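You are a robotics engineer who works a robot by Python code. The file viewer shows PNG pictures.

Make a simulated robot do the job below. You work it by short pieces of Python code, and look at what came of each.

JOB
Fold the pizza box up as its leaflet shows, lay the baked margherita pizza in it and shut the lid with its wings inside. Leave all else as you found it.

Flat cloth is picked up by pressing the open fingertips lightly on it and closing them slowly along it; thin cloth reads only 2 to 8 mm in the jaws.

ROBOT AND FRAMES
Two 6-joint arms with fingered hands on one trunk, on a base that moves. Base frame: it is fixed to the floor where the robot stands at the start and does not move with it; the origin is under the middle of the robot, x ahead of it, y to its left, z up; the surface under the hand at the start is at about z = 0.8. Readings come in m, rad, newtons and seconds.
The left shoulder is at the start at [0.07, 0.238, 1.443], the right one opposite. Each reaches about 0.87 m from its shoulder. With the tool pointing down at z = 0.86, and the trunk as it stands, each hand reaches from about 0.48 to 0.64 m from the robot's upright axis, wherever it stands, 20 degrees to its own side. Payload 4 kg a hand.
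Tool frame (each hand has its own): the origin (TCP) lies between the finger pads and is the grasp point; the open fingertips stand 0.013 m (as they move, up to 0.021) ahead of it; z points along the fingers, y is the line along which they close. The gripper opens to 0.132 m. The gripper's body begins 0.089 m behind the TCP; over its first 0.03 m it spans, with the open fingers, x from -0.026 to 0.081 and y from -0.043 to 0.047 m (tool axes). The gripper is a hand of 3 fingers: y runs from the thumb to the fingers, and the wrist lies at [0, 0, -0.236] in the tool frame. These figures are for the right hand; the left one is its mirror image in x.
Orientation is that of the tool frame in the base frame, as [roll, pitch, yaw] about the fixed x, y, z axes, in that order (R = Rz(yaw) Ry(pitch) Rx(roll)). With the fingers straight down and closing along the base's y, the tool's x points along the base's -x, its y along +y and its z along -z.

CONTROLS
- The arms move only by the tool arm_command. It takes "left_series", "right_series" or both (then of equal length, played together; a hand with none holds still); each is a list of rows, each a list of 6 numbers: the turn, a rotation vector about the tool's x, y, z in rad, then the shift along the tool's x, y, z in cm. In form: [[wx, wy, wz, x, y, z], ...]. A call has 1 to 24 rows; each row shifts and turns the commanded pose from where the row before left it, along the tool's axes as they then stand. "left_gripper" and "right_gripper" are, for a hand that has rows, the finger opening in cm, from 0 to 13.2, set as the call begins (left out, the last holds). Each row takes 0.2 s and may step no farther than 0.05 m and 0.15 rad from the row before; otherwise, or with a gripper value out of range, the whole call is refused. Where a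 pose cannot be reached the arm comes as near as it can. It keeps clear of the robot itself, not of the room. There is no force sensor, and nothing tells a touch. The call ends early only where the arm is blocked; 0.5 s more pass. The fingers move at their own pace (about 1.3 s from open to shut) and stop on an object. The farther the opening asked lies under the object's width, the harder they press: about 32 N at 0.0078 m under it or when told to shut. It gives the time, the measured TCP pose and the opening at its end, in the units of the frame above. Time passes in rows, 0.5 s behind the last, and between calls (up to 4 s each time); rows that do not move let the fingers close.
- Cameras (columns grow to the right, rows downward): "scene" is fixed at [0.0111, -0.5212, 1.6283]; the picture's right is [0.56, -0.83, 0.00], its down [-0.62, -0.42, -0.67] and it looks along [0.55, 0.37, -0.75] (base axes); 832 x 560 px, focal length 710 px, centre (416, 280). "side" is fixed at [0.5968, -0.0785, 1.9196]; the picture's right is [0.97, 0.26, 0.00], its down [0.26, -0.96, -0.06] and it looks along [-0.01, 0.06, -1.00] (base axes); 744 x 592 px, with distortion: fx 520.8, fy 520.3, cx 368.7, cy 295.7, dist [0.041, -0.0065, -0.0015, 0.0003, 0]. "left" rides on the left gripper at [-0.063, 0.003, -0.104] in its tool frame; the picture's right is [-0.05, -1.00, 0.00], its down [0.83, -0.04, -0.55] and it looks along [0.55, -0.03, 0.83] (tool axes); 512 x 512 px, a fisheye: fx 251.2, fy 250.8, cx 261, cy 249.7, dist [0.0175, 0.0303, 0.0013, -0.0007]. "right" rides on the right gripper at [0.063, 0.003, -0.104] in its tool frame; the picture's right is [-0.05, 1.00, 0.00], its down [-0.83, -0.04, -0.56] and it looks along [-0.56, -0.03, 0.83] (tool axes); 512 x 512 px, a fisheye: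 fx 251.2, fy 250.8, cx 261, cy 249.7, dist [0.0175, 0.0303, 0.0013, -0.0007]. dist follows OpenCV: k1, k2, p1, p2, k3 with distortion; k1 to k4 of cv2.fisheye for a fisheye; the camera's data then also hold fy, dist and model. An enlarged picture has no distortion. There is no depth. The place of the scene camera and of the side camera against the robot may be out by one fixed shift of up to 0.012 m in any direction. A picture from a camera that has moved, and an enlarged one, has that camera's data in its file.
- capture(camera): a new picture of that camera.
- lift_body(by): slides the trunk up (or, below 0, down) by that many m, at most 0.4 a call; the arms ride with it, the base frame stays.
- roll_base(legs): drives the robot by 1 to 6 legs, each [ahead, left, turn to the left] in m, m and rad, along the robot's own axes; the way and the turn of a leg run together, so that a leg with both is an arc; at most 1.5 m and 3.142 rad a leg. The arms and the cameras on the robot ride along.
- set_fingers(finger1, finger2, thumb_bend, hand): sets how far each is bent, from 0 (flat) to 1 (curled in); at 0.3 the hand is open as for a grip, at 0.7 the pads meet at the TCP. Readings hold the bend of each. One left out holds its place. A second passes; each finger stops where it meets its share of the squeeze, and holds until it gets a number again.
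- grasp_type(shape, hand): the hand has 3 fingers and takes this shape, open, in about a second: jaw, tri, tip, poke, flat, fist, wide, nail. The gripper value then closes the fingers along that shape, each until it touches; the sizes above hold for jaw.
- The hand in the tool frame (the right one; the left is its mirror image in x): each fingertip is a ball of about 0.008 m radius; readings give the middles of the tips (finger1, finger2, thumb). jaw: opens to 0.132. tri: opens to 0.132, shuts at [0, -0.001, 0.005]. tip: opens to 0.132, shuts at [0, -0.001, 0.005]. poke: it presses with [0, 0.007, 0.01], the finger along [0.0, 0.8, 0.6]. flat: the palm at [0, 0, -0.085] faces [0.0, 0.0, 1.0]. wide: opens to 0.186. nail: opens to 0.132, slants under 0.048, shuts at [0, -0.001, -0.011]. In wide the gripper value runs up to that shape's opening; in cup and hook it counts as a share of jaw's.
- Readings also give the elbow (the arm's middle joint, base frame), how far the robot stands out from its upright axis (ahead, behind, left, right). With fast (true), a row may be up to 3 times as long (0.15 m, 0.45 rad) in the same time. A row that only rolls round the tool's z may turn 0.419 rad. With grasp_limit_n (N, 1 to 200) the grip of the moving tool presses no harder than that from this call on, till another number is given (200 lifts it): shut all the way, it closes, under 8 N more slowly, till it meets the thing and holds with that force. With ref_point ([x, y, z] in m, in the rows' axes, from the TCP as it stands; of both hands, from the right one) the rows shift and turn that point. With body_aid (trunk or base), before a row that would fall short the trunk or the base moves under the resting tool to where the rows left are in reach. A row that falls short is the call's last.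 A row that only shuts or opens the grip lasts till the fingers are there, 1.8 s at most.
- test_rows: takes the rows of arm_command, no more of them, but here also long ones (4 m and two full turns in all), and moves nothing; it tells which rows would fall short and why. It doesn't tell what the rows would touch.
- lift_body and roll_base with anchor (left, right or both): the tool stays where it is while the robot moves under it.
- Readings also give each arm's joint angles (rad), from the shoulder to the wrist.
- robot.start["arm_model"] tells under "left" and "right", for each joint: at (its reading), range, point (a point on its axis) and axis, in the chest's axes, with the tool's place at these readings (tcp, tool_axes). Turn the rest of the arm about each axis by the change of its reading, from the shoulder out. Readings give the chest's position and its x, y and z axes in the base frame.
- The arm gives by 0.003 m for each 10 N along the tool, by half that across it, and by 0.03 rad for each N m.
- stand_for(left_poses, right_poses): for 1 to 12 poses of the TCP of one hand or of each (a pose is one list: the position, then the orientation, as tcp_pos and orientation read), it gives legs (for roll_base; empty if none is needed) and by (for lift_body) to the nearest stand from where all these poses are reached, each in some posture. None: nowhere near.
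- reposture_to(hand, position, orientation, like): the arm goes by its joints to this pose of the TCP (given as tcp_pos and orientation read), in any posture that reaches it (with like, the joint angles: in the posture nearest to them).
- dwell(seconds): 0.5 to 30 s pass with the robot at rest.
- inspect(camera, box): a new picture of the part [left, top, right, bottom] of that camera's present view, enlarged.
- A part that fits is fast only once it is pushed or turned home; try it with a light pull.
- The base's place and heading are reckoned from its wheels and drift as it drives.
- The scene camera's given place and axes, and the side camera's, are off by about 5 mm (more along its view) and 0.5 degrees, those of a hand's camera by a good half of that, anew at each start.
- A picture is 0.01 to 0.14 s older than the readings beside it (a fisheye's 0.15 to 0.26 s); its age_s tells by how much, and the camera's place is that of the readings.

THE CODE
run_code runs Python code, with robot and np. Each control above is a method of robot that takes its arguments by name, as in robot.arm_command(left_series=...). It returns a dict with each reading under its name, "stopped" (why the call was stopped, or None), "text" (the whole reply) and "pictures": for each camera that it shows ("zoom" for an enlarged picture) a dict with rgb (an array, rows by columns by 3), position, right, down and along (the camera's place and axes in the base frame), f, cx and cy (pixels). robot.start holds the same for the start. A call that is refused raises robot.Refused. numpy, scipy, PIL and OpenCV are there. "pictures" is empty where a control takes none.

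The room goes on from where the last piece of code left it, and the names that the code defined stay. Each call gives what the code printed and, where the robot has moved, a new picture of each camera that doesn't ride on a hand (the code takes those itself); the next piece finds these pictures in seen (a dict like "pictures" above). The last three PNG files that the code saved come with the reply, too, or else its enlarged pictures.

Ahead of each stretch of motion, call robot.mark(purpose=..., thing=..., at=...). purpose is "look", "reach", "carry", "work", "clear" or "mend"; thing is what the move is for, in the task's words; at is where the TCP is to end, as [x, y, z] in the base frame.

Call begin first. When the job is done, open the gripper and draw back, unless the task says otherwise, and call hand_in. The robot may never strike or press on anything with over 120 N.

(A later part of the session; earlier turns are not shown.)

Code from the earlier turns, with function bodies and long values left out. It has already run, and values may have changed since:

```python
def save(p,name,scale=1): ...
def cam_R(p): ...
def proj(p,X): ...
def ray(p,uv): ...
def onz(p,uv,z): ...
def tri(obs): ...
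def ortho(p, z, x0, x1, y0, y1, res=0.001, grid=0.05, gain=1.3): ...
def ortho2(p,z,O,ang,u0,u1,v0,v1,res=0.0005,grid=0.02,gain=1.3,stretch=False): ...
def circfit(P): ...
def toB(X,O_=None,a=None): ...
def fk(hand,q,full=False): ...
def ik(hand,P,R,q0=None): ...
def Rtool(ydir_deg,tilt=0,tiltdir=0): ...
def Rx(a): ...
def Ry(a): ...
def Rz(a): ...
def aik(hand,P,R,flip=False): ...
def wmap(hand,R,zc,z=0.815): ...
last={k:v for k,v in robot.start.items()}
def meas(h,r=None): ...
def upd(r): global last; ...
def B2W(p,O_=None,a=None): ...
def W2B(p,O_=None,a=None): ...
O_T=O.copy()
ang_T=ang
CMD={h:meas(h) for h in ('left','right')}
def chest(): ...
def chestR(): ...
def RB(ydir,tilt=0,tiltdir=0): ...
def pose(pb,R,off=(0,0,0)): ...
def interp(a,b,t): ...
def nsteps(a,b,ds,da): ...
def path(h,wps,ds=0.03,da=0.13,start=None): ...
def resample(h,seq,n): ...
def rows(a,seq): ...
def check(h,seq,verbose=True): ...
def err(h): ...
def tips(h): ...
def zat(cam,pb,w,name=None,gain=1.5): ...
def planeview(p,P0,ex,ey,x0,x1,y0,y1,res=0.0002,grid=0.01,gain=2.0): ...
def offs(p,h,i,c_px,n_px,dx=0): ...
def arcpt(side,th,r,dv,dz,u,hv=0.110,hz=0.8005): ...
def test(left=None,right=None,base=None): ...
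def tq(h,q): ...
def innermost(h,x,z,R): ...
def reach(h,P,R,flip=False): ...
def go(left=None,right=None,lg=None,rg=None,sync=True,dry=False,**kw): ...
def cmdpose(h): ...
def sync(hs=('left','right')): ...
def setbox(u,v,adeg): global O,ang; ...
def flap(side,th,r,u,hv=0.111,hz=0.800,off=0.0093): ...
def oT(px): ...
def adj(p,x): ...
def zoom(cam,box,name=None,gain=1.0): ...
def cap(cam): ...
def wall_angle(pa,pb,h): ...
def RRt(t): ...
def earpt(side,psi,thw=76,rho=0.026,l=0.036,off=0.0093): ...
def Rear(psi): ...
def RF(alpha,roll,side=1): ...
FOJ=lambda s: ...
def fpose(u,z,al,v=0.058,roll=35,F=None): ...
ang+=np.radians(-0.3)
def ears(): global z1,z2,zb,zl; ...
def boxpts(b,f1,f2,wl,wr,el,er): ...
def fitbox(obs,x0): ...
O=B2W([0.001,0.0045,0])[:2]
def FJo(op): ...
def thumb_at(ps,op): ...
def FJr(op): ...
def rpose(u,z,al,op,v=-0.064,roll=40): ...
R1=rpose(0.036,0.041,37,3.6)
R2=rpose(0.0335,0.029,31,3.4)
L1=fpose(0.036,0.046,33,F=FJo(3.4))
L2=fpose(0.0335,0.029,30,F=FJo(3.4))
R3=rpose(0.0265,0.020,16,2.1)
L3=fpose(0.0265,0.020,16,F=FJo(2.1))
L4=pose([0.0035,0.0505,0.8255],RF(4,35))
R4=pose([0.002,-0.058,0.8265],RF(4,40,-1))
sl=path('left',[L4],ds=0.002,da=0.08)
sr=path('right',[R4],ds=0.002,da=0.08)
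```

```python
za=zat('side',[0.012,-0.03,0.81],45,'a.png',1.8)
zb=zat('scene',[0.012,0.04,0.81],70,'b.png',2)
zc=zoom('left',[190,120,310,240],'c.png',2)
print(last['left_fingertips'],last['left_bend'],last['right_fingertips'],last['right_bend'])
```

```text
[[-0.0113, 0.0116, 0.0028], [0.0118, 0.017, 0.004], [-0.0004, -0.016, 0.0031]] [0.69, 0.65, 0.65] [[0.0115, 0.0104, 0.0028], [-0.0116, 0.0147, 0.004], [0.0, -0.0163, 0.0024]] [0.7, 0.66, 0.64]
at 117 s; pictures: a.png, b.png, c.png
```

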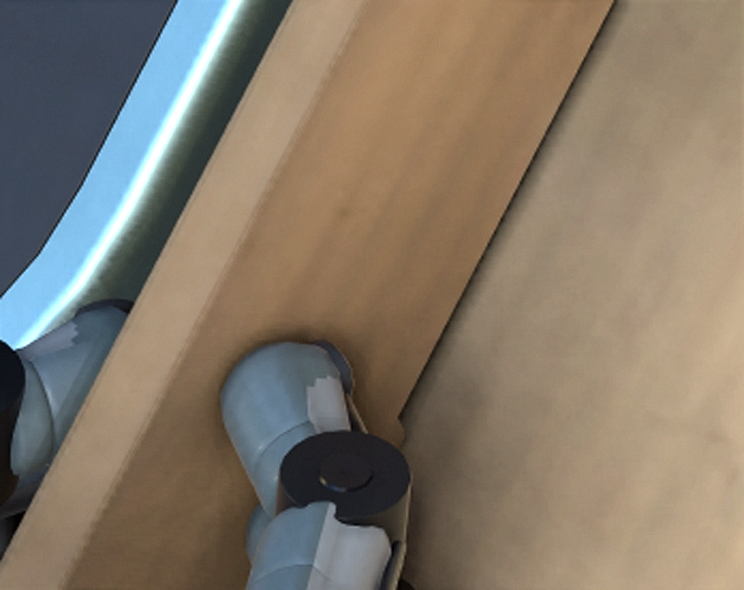

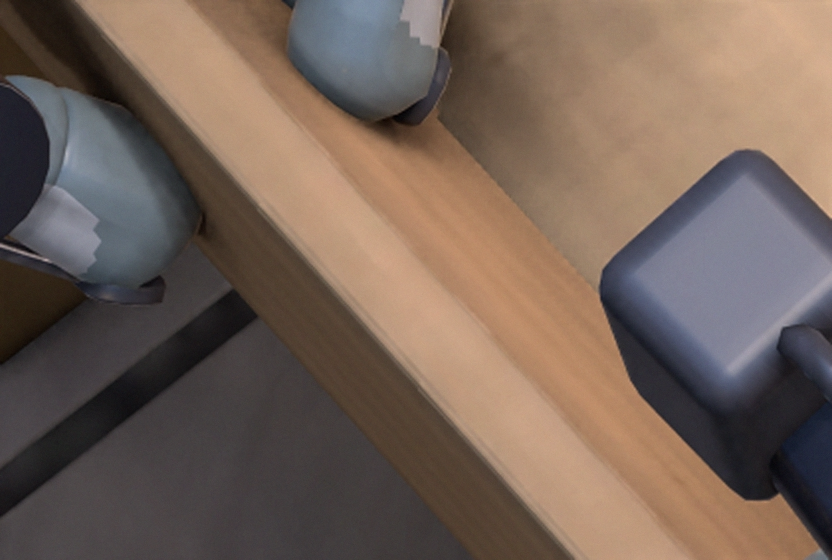

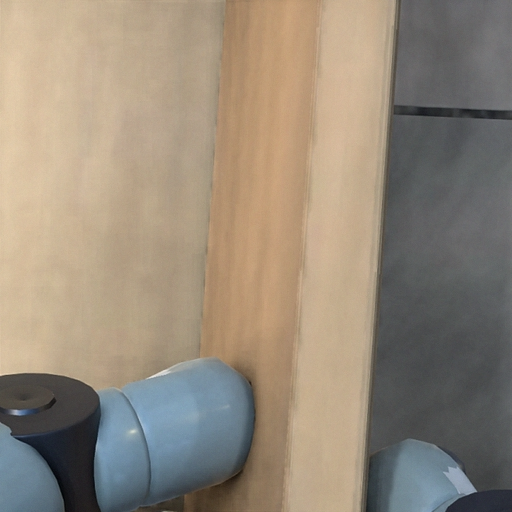

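```python
ps=zoom('side',[110,220,460,500])
im=ortho2(ps,0.843,O,ang,-0.03,0.27,-0.15,0.15,0.0004,0.02,1.8)
save(im,'a.png')
```

```text
at 117 s; pictures: a.png
```

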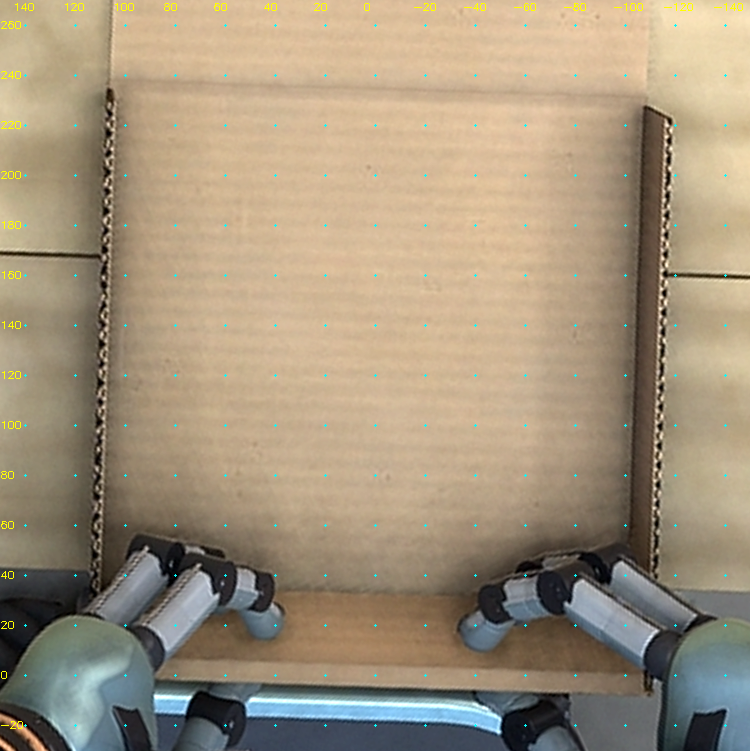

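```python
O=B2W([-0.0005,0.0012,0])[:2]; ang-=np.radians(1.8)
L5=pose([0.0075,0.067,0.8185],RF(3,22))
print(W2B(L5[0]+L5[1]@np.array([0.012,0.018,0.004])),W2B(L5[0]+L5[1]@np.array([-0.012,0.018,0.004])),reach('left',*L5)[1:])
La=pose([0.0075,0.051,0.826],RF(4,35))
robot.mark(purpose='work',thing='tabs of the front wall',at=list(map(float,L5[0])))
go(left=[La]+path('left',[L5],ds=0.008,da=0.1,start=La),lg=2.6)
print(tips('left'))
go(left=[L5],lg=0)
print(tips('left'),tips('right'))
ears()
```

```text
[0.0259 0.0766 0.8112] [0.0254 0.0544 0.8202] (np.float64(0.031022435674975563), 'body')
left rows 4 min margin 0.03 body at 3 q_end [ 0.07 -0.15  0.    1.49  0.24 -1.51 -0.02]
left at [0.0094 0.0657 0.82  ] err mm [ 1.9 -1.3  1.5] deg [-0.4 -0.2  0.1] gap 0.0256
right at [ 0.0056 -0.0597  0.827 ] err mm [ 1.2 -0.6  0.5] deg [ 0.  -0.8 -0.3] gap 0.017
[[ 0.0238  0.0535  0.8225]
 [ 0.0282  0.0756  0.8144]
 [-0.0113  0.0638  0.8147]]
left rows 1 min margin 0.03 body at 0 q_end [ 0.08 -0.15  0.    1.48  0.24 -1.51 -0.02]
left at [0.0113 0.0668 0.8211] err mm [ 3.8 -0.2  2.6] deg [-0.  -0.4 -0. ] gap 0.0196
right at [ 0.0055 -0.0597  0.827 ] err mm [ 1.1 -0.6  0.5] deg [ 0.1 -0.6 -0.1] gap 0.017
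[[ 0.0229  0.0531  0.8219]
 [ 0.0269  0.0762  0.8128]
 [-0.0121  0.0642  0.8171]] [[ 0.0151 -0.0488  0.8331]
 [ 0.0212 -0.0655  0.8177]
 [-0.0106 -0.0586  0.8239]]
at 119 s; pictures: scene, side, a.png, b.png, c.png
```

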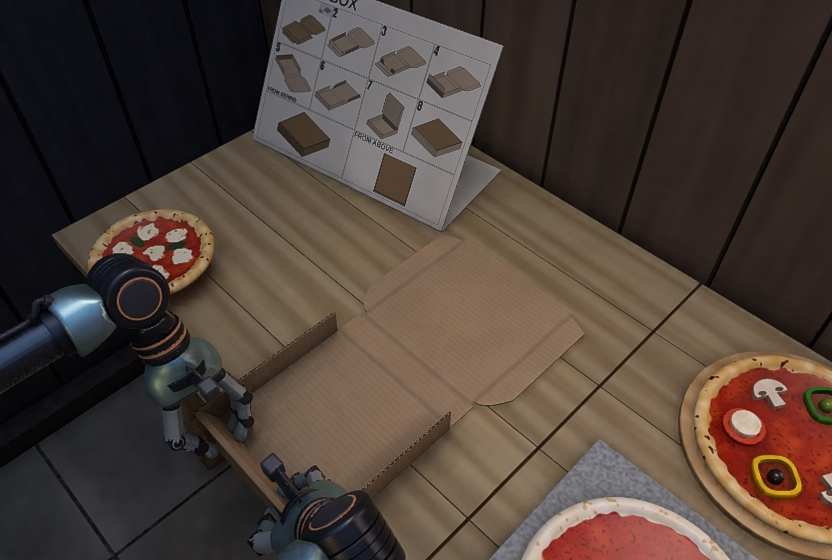

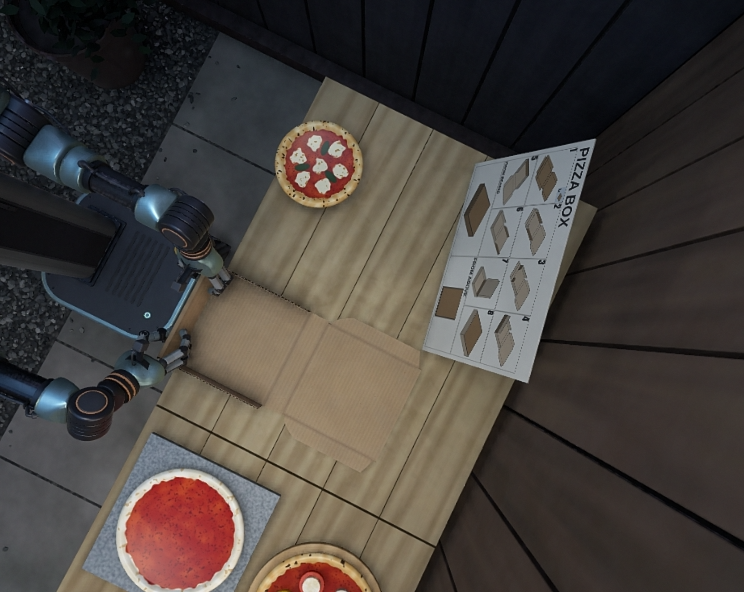

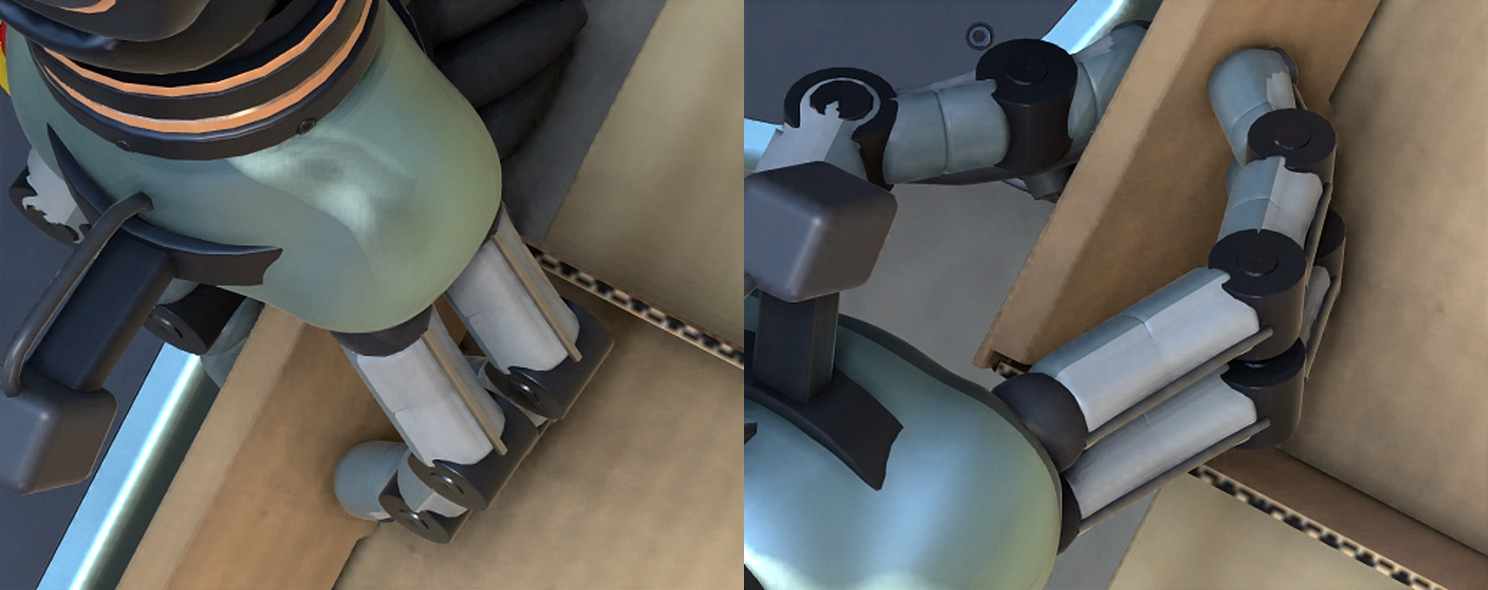

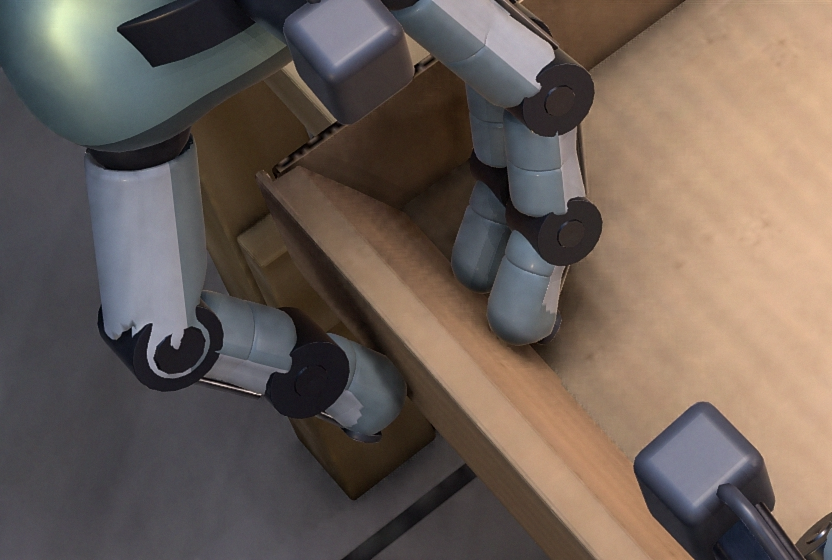

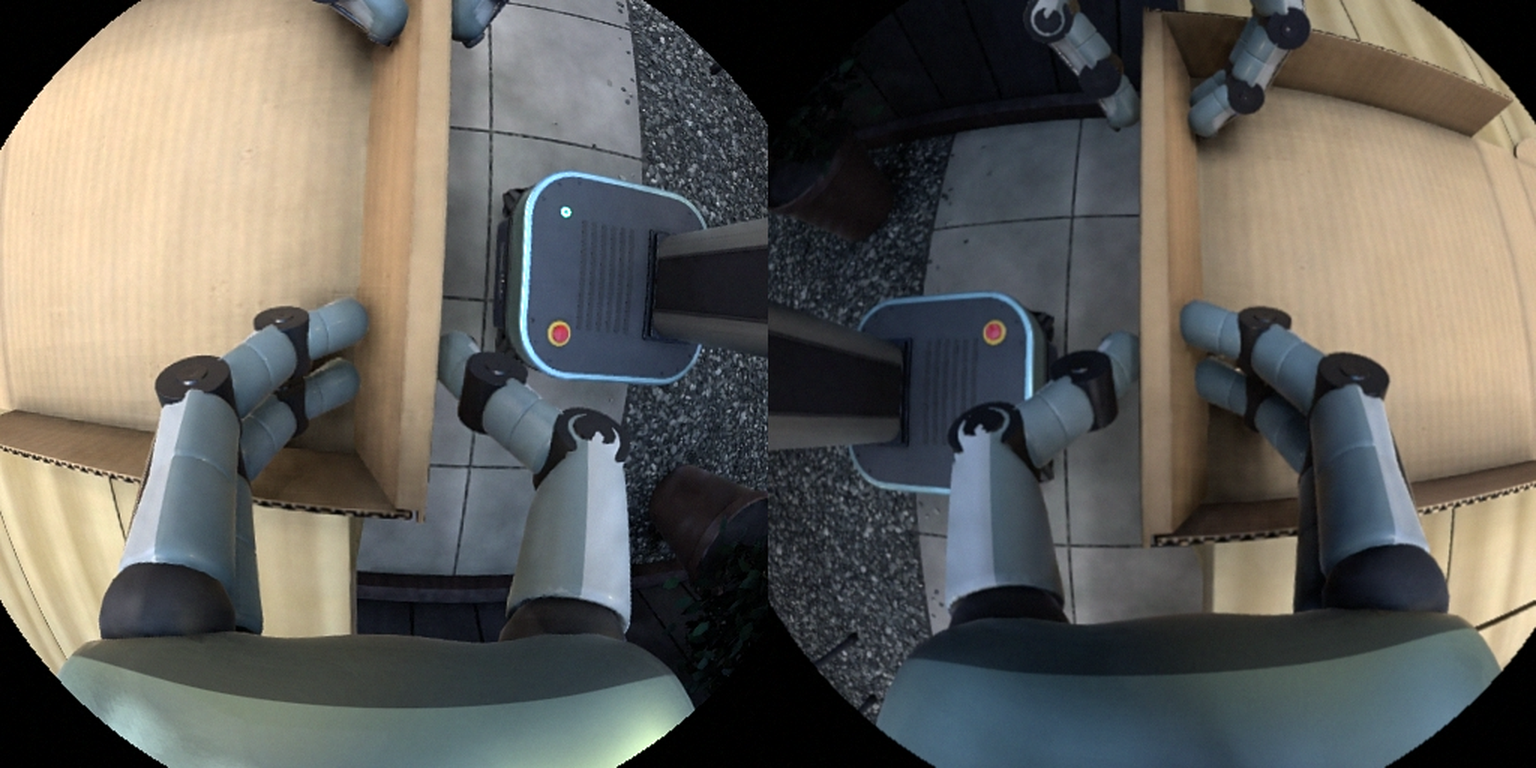

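```python
R5=pose([0.008,-0.059,0.8222],RF(-5,34,-1))
print(W2B(R5[0]+R5[1]@np.array([-0.012,0.018,0.004])),W2B(R5[0]+R5[1]@np.array([0.012,0.018,0.004])),reach('right',*R5)[1:])
Ra=pose([0.008,-0.059,0.826],RF(2,39,-1))
robot.mark(purpose='work',thing='tabs of the front wall',at=list(map(float,R5[0])))
go(right=[Ra]+path('right',[R5],ds=0.008,da=0.08,start=Ra),rg=2.8)
print(tips('right'))
go(right=[R5]*3,rg=0)
print(tips('left'),tips('right'))
print(last['left_fingertips'],last['left_bend'],last['right_fingertips'],last['right_bend'])
ears()
```

```text
[ 0.0251 -0.0667  0.8106] [ 0.0262 -0.0468  0.824 ] (np.float64(0.013568504040675805), 'body')
right rows 3 min margin 0.01 body at 2 q_end [ 0.18 -0.17  0.    1.29  0.43 -1.53  0.04]
left at [0.0096 0.0667 0.8202] err mm [ 2.1 -0.3  1.7] deg [-0.  -0.4  0. ] gap 0.0194
right at [ 0.0072 -0.0592  0.8248] err mm [-0.8 -0.2  2.6] deg [ 0.2 -0.5  0. ] gap 0.0273
[[ 0.0226 -0.0466  0.8273]
 [ 0.0255 -0.067   0.8125]
 [-0.0162 -0.058   0.8238]]
right rows 3 min margin 0.01 body at 0 q_end [ 0.18 -0.17  0.    1.29  0.43 -1.53  0.04]
left at [0.0095 0.0669 0.8202] err mm [ 2.  -0.1  1.7] deg [ 0.2 -0.2 -0.1] gap 0.0195
right at [ 0.0097 -0.0599  0.8253] err mm [ 1.7 -0.9  3.1] deg [ 0.1 -0.6 -0.2] gap 0.0168
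[[ 0.0192  0.0538  0.8218]
 [ 0.023   0.0764  0.8133]
 [-0.0097  0.0657  0.8164]] [[ 0.0174 -0.0464  0.8265]
 [ 0.0243 -0.0667  0.8134]
 [-0.0134 -0.0575  0.8241]]
[[-0.0126, 0.0098, 0.0039], [0.0117, 0.0131, 0.0036], [-0.0001, -0.0194, 0.003]] [0.7, 0.68, 0.62] [[0.0122, 0.0075, 0.0061], [-0.0116, 0.0155, 0.0051], [0.0003, -0.023, 0.0038]] [0.7, 0.66, 0.61]
at 122 s; pictures: scene, side, a.png, b.png, c.png
```

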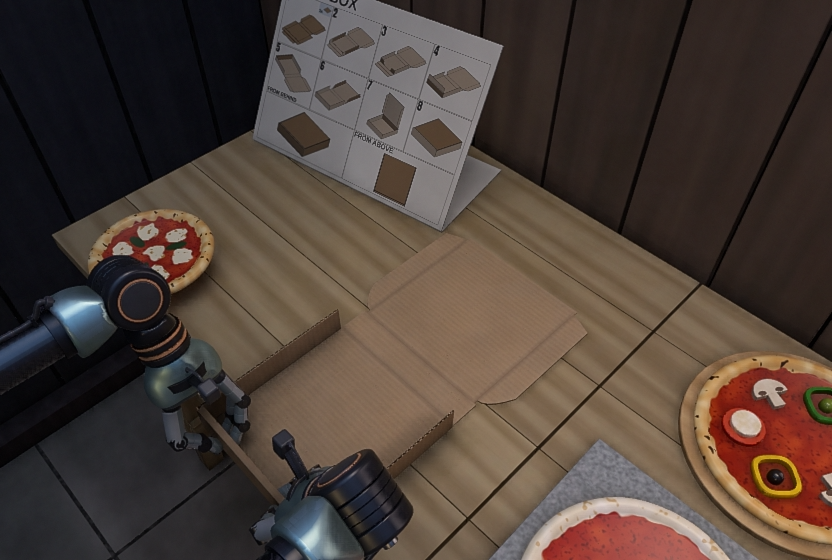

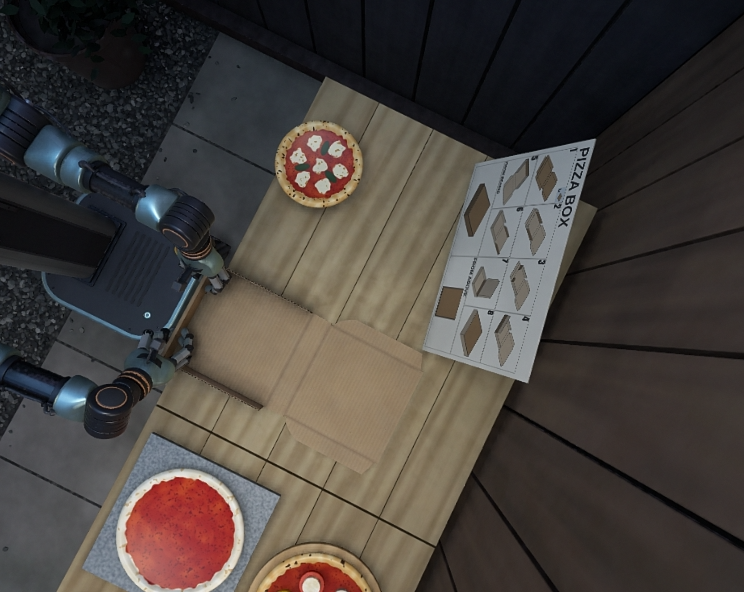

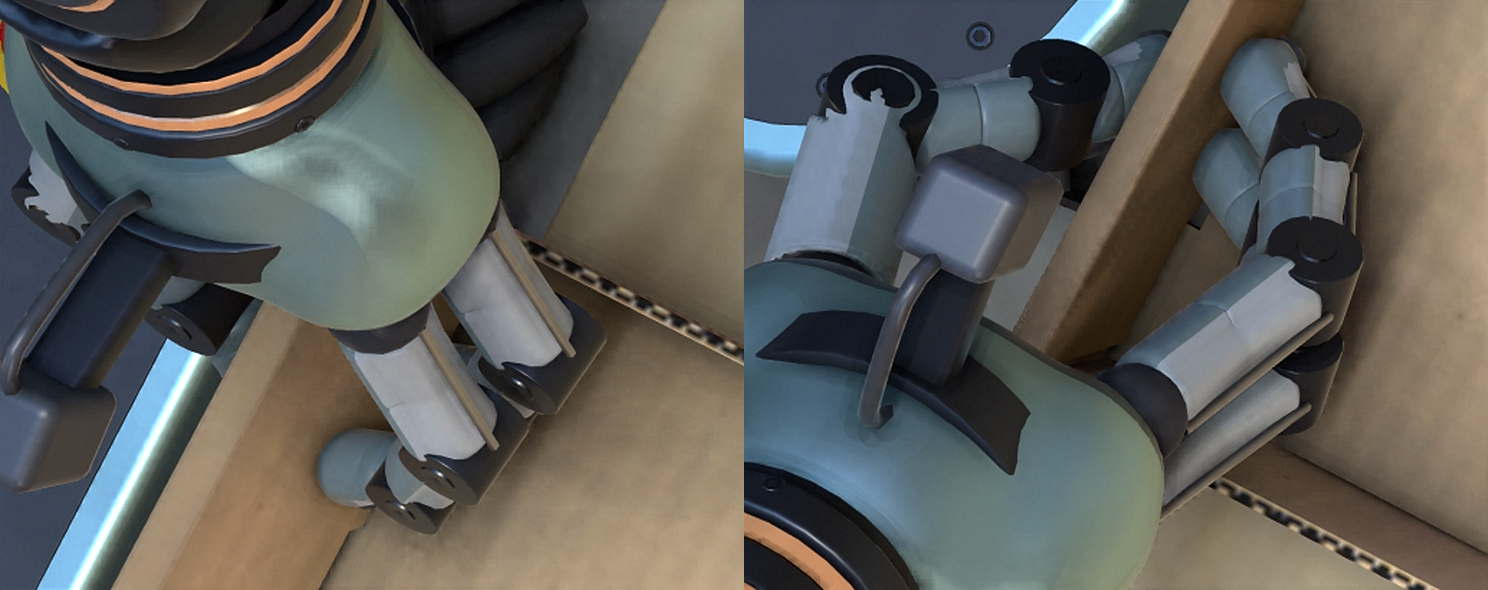

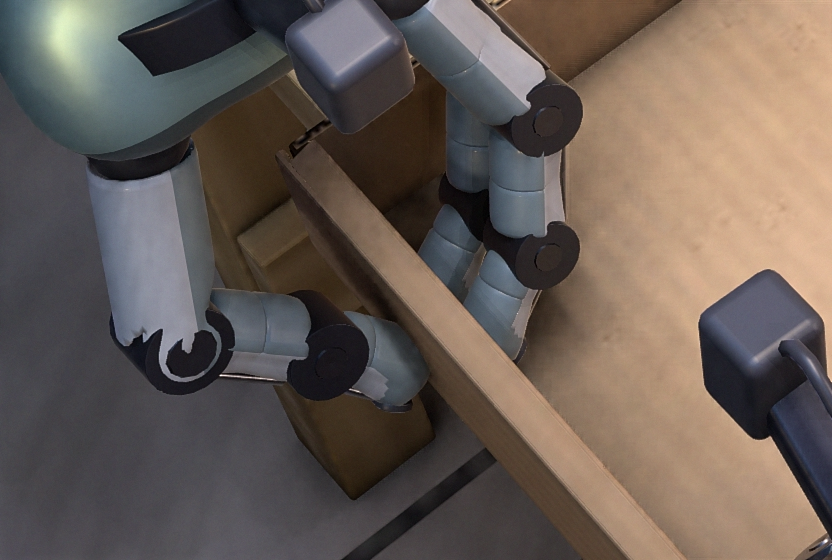

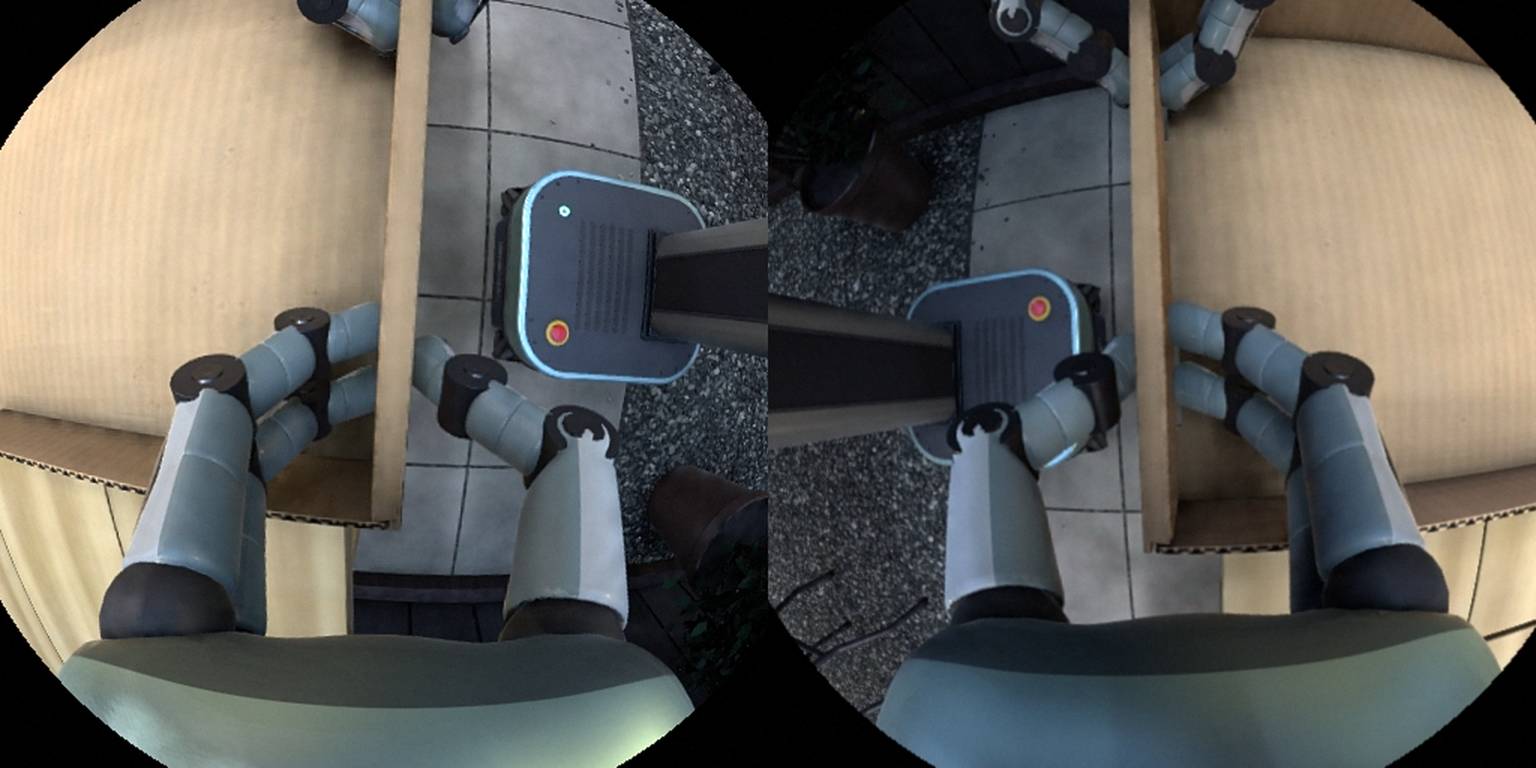

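```python
za=zat('side',[0.008,-0.06,0.81],45,'a.png',2.2)
zb=zat('side',[0.008,0.05,0.81],45,'b.png',2.2)
ps=zoom('side',[110,220,460,500])
im=ortho2(ps,0.843,O,ang,-0.03,0.27,-0.15,0.15,0.0004,0.02,1.8)
save(im,'c.png')
```

```text
at 122 s; pictures: a.png, b.png, c.png
```

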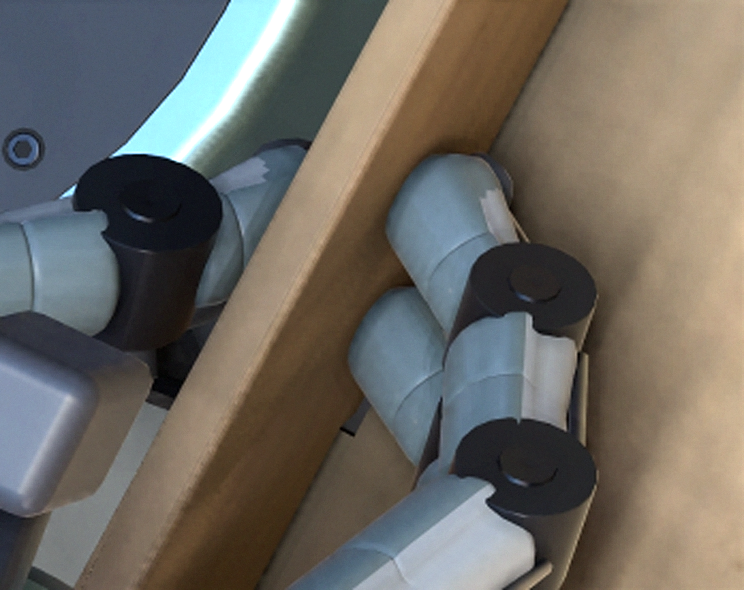

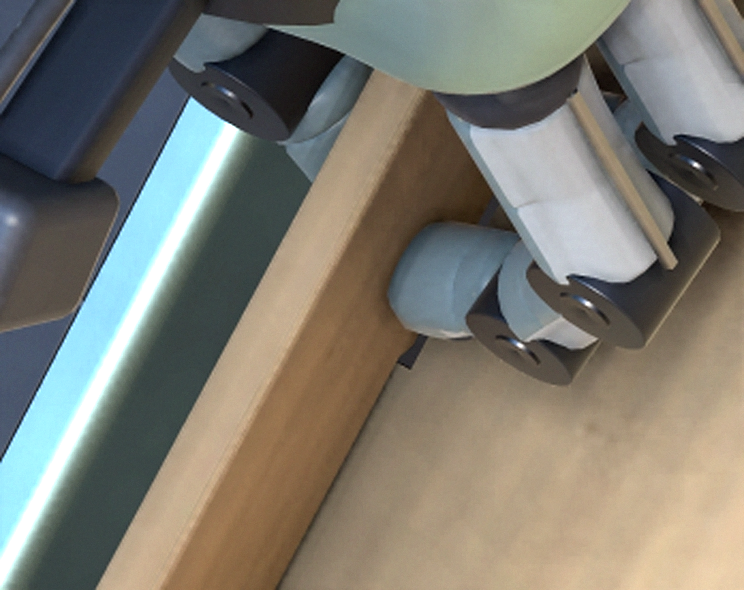

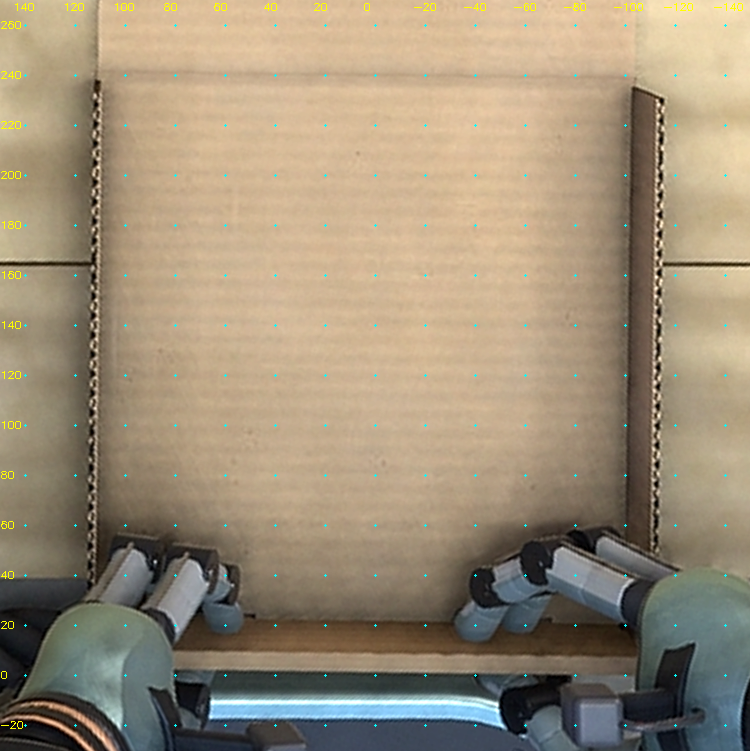

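```python
print(last['stands out'],last['robot x, y, heading'],last['chest position'])
pl=cap('left'); pr=cap('right'); sd=cap('side'); sc=cap('scene')
ims=[ortho2(p,0.02,O_T,ang_T,-0.9,0.5,-0.7,0.7,0.002,0.1,g) for p,g in ((sd,2.5),(sc,3.0))]
save(np.hstack(ims),'a.png')
ims=[ortho2(p,0.02,O_T,ang_T,-0.9,0.5,-0.7,0.7,0.002,0.1,g) for p,g in ((pl,3),(pr,3.0))]
save(np.hstack(ims),'b.png')
ps=zoom('side',[250,280,460,490])
save(ortho2(ps,0.8013,O,ang,0.2,0.53,-0.17,0.17,0.0004,0.02,1.8),'c.png')
```

```text
[0.507, 0.26, 0.3, 0.302] [-0.2128, -0.0825, -0.195] [-0.2145, -0.0839, 1.3832]
at 122 s; pictures: a.png, b.png, c.png
```

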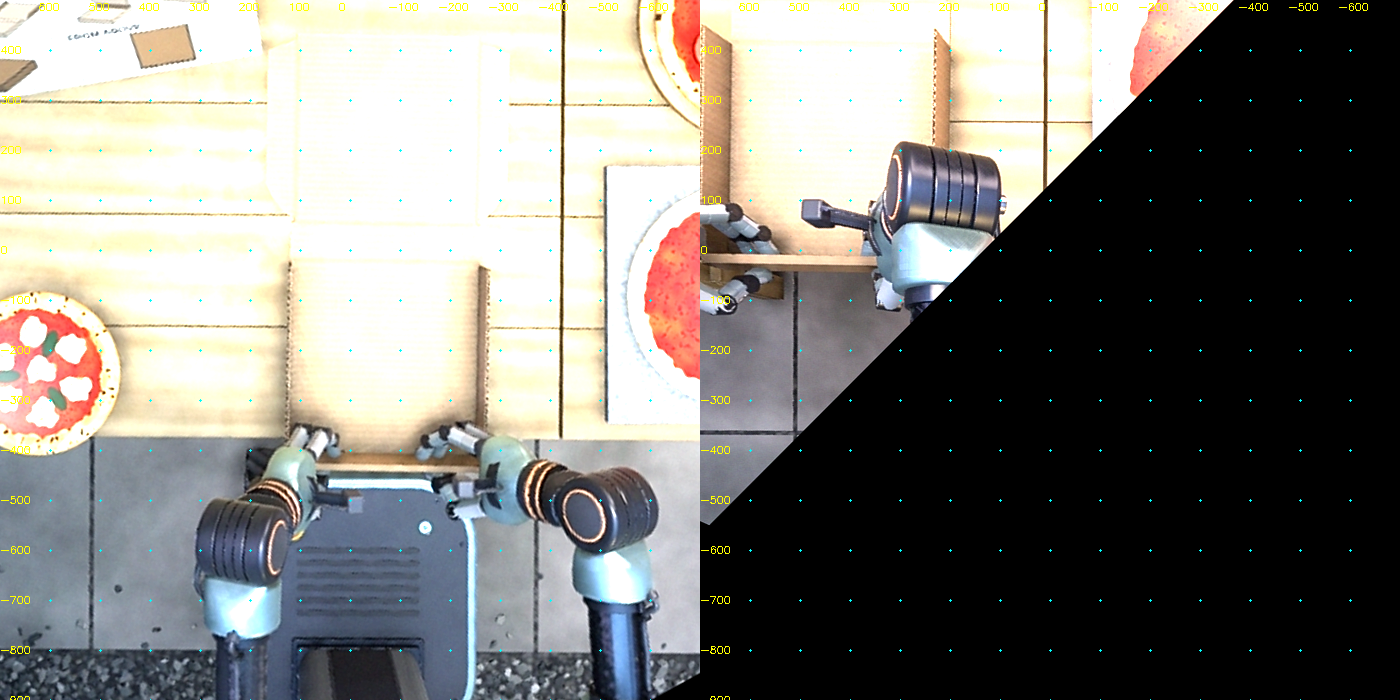

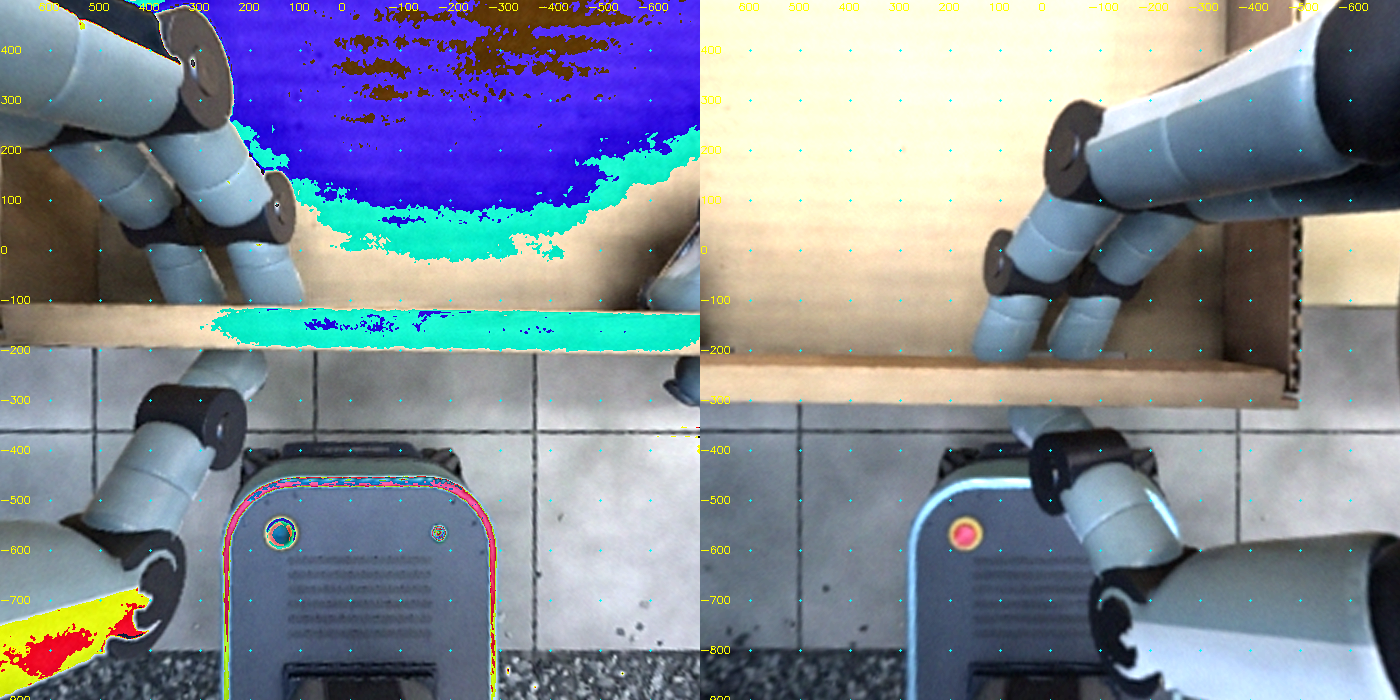

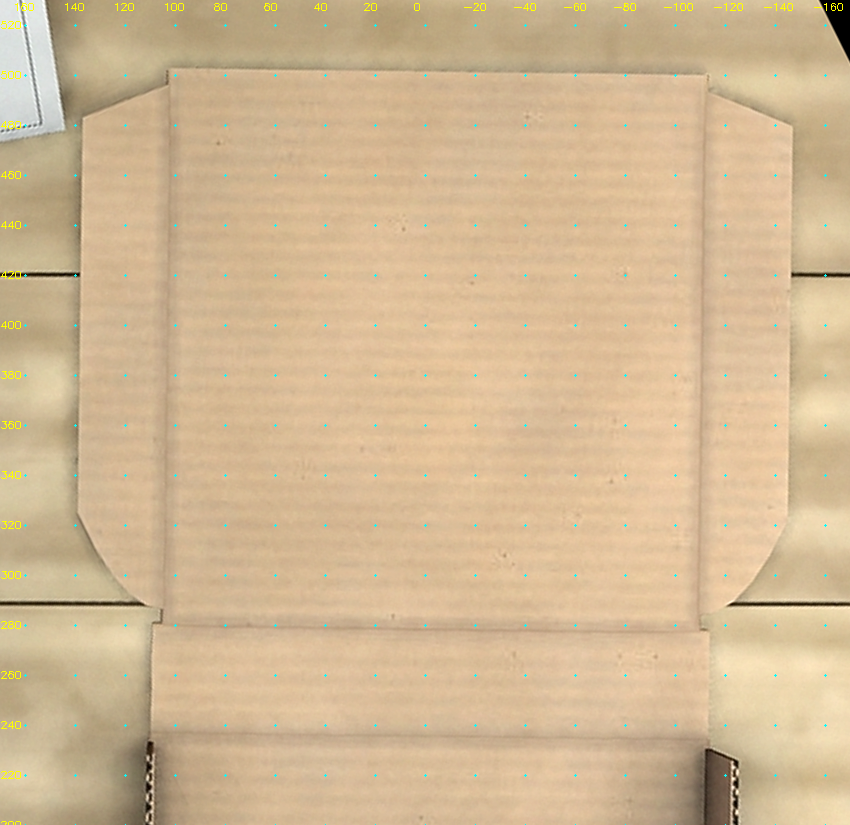

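```python
O=B2W([0.004,0.0015,0])[:2]; ang-=np.radians(0.7)
print('box in T',W2B(np.r_[O,0.8],O_T,ang_T),np.degrees(ang-ang_T))
c,Rc=chestR(); print('box in robot',Rc.T@(np.r_[O,0]-np.r_[c[:2],0]),np.degrees(ang)-np.degrees(last['robot x, y, heading'][2]))
def RW(al,rho,s): return Rz(ang)@Ry(-np.radians(al))@Rx(-s*np.radians(rho))@Rtool(-90*s)
O0=O.copy(); ang0=ang
for du in (-0.12,-0.14,-0.16):
  for dv in (-0.02,):
    O=B2W([du,dv,0],O0,ang0)[:2]
    print('du',du)
    for s,h in ((1,'left'),(-1,'right')):
      out=[]
      for uw in (0.35,0.37):
        for al,rho,v,z in ((30,40,0.115,0.84),(30,0,0.108,0.819),(30,8,0.108,0.819),(20,0,0.108,0.817)):
            q,m,w_=reach(h,*pose([uw,s*v,z],RW(al,rho,s))); out.append('%.2f%s'%(m,w_[:2]))
      print(h,out)
      out=[]
      for al,roll,z in ((-5,34,0.822),(-15,34,0.79),(-15,42,0.79),(3,22,0.82),(0,40,0.825)):
            q,m,w_=reach(h,*pose([0.004,s*0.06,z],RF(al,roll,s))); out.append('%.2f%s'%(m,w_[:2]))
      print('  front',out)
O=O0.copy()
```

```text
box in T [-0.1688  0.033   0.8   ] -0.9999999999999982
box in robot [0.4435 0.0278 0.    ] -1.1273229949489476
du -0.12
left ['-0.21fa', '0.06bo', '0.11bo', '-0.14fa', '-0.37fa', '-0.05st', '0.04st', '-0.30fa']
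  front ['0.06bo', '0.08bo', '0.15bo', '-0.12bo', '0.13bo']
right ['-0.12fa', '0.03bo', '0.08bo', '-0.12fa', '-0.28fa', '-0.01st', '0.10st', '-0.28fa']
  front ['-0.00bo', '0.04bo', '0.11bo', '-0.20bo', '0.06bo']
du -0.14
left ['0.03st', '0.01bo', '0.06bo', '0.08bo', '-0.21fa', '0.06bo', '0.11bo', '-0.14fa']
  front ['0.06bo', '0.08bo', '0.15bo', '-0.14bo', '0.13bo']
right ['0.20st', '-0.02bo', '0.03bo', '0.06bo', '-0.12fa', '0.03bo', '0.08bo', '-0.12fa']
  front ['-0.02bo', '0.03bo', '0.10bo', '-0.22bo', '0.05bo']
du -0.16
left ['0.29st', '-0.04bo', '0.02bo', '0.03bo', '0.03st', '0.01bo', '0.06bo', '0.08bo']
  front ['0.05bo', '0.08bo', '0.15bo', '-0.15bo', '0.13bo']
right ['0.27bo', '-0.07bo', '-0.01bo', '0.01bo', '0.20st', '-0.02bo', '0.03bo', '0.06bo']
  front ['-0.03bo', '0.02bo', '0.10bo', '-0.25bo', '0.04bo']
at 122 s; pictures: none, as the robot has not moved
```

```python
sync()
print(tips('left'),tips('right'))
Rh=pose([0.003,-0.060,0.8255],RF(0,41,-1))
Ra=(meas('right')[0],CMD['right'][1])
sr=[Ra]+path('right',[Rh],ds=0.004,da=0.06,start=Ra)
La=(meas('left')[0],CMD['left'][1]); Lb=pose([0.004,0.072,0.87],RF(5,27))
sl=[La]+path('left',[Lb],ds=0.02,start=La)
robot.mark(purpose='clear',thing='front wall of the pizza box',at=list(map(float,Lb[0])))
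go(left=sl,right=sr,lg=4.0,rg=2.6,sync=False)
za=zat('side',[0.008,-0.06,0.81],60,'a.png',2.2)
zb=zat('side',[0.008,0.06,0.81],60,'b.png',2.2)
zc=zat('scene',[0.01,0.08,0.83],150,'c.png',2)
```

```text
left cmd [0.0006 0.0663 0.8198] err [ 4.1 -0.9  0.4] [ 0.27 -0.15 -0.07]
right cmd [ 0.0039 -0.0619  0.8249] err [2.6 0.6 0.4] [-0.2  -0.15 -0.14]
[[ 0.0146  0.0524  0.8218]
 [ 0.0181  0.0752  0.8133]
 [-0.0145  0.0641  0.8164]] [[ 0.014  -0.0478  0.8265]
 [ 0.0212 -0.068   0.8134]
 [-0.0167 -0.0592  0.8241]]
left rows 4 min margin 0.03 body at 0 q_end [ 0.06 -0.09  0.    1.64  0.38 -1.62 -0.  ]
right rows 4 min margin 0.02 body at 0 q_end [ 0.11 -0.12  0.    1.33  0.6  -1.45 -0.04]
left at [0.0065 0.071  0.8685] err mm [ 2.5 -1.  -1.5] deg [-0.1  0.2  0.1] gap 0.0402
right at [ 0.0012 -0.0608  0.8241] err mm [-1.8 -0.8 -1.4] deg [-0.3  0.1 -0.2] gap 0.0248
at 124 s; pictures: scene, side, a.png, b.png, c.png
```

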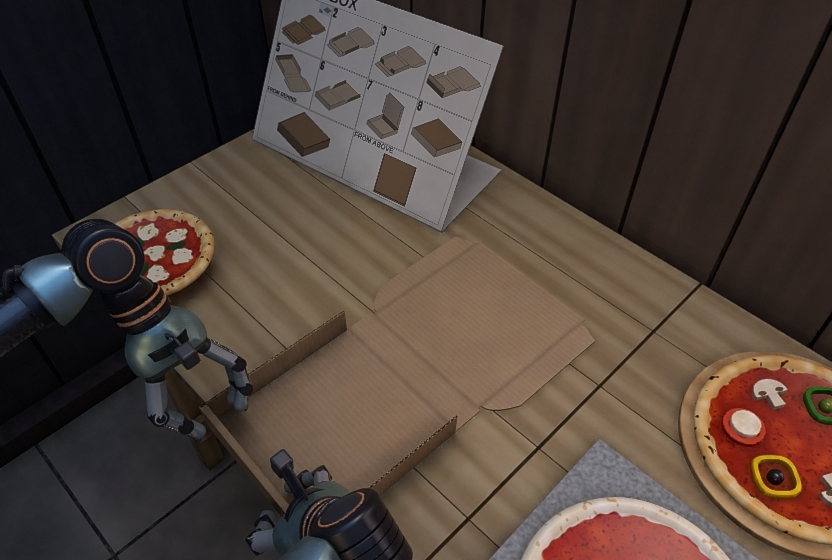

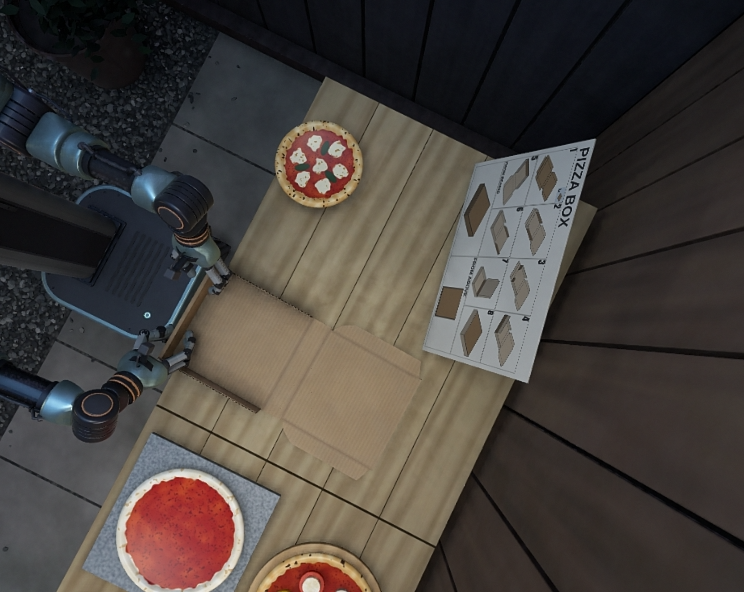

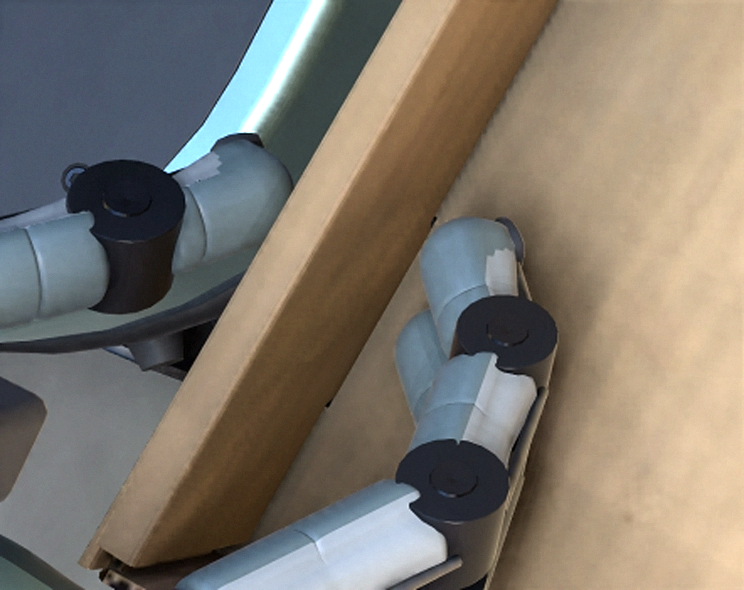

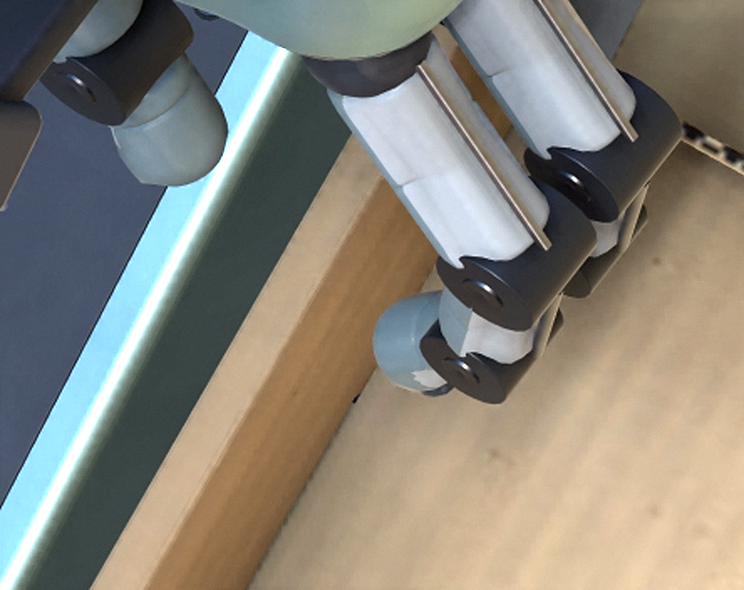

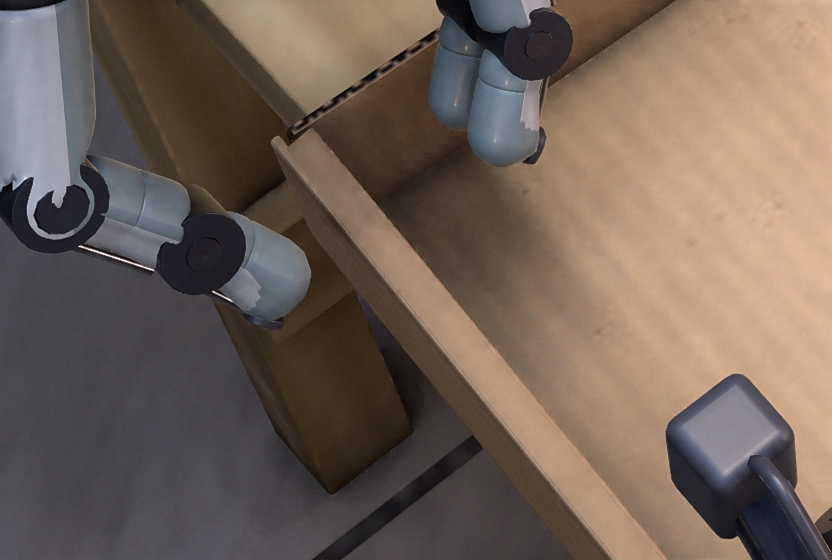

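```python
ps=zoom('side',[110,220,460,500])
a=ortho2(ps,0.8013,O,ang,0.2,0.53,-0.19,0.17,0.0005,0.02,1.8); b=ortho2(ps,0.843,O,ang,-0.04,0.29,-0.19,0.17,0.0005,0.02,1.8)
save(np.hstack([a,b[:a.shape[0]]]),'a.png')
```

```text
at 124 s; pictures: a.png
```

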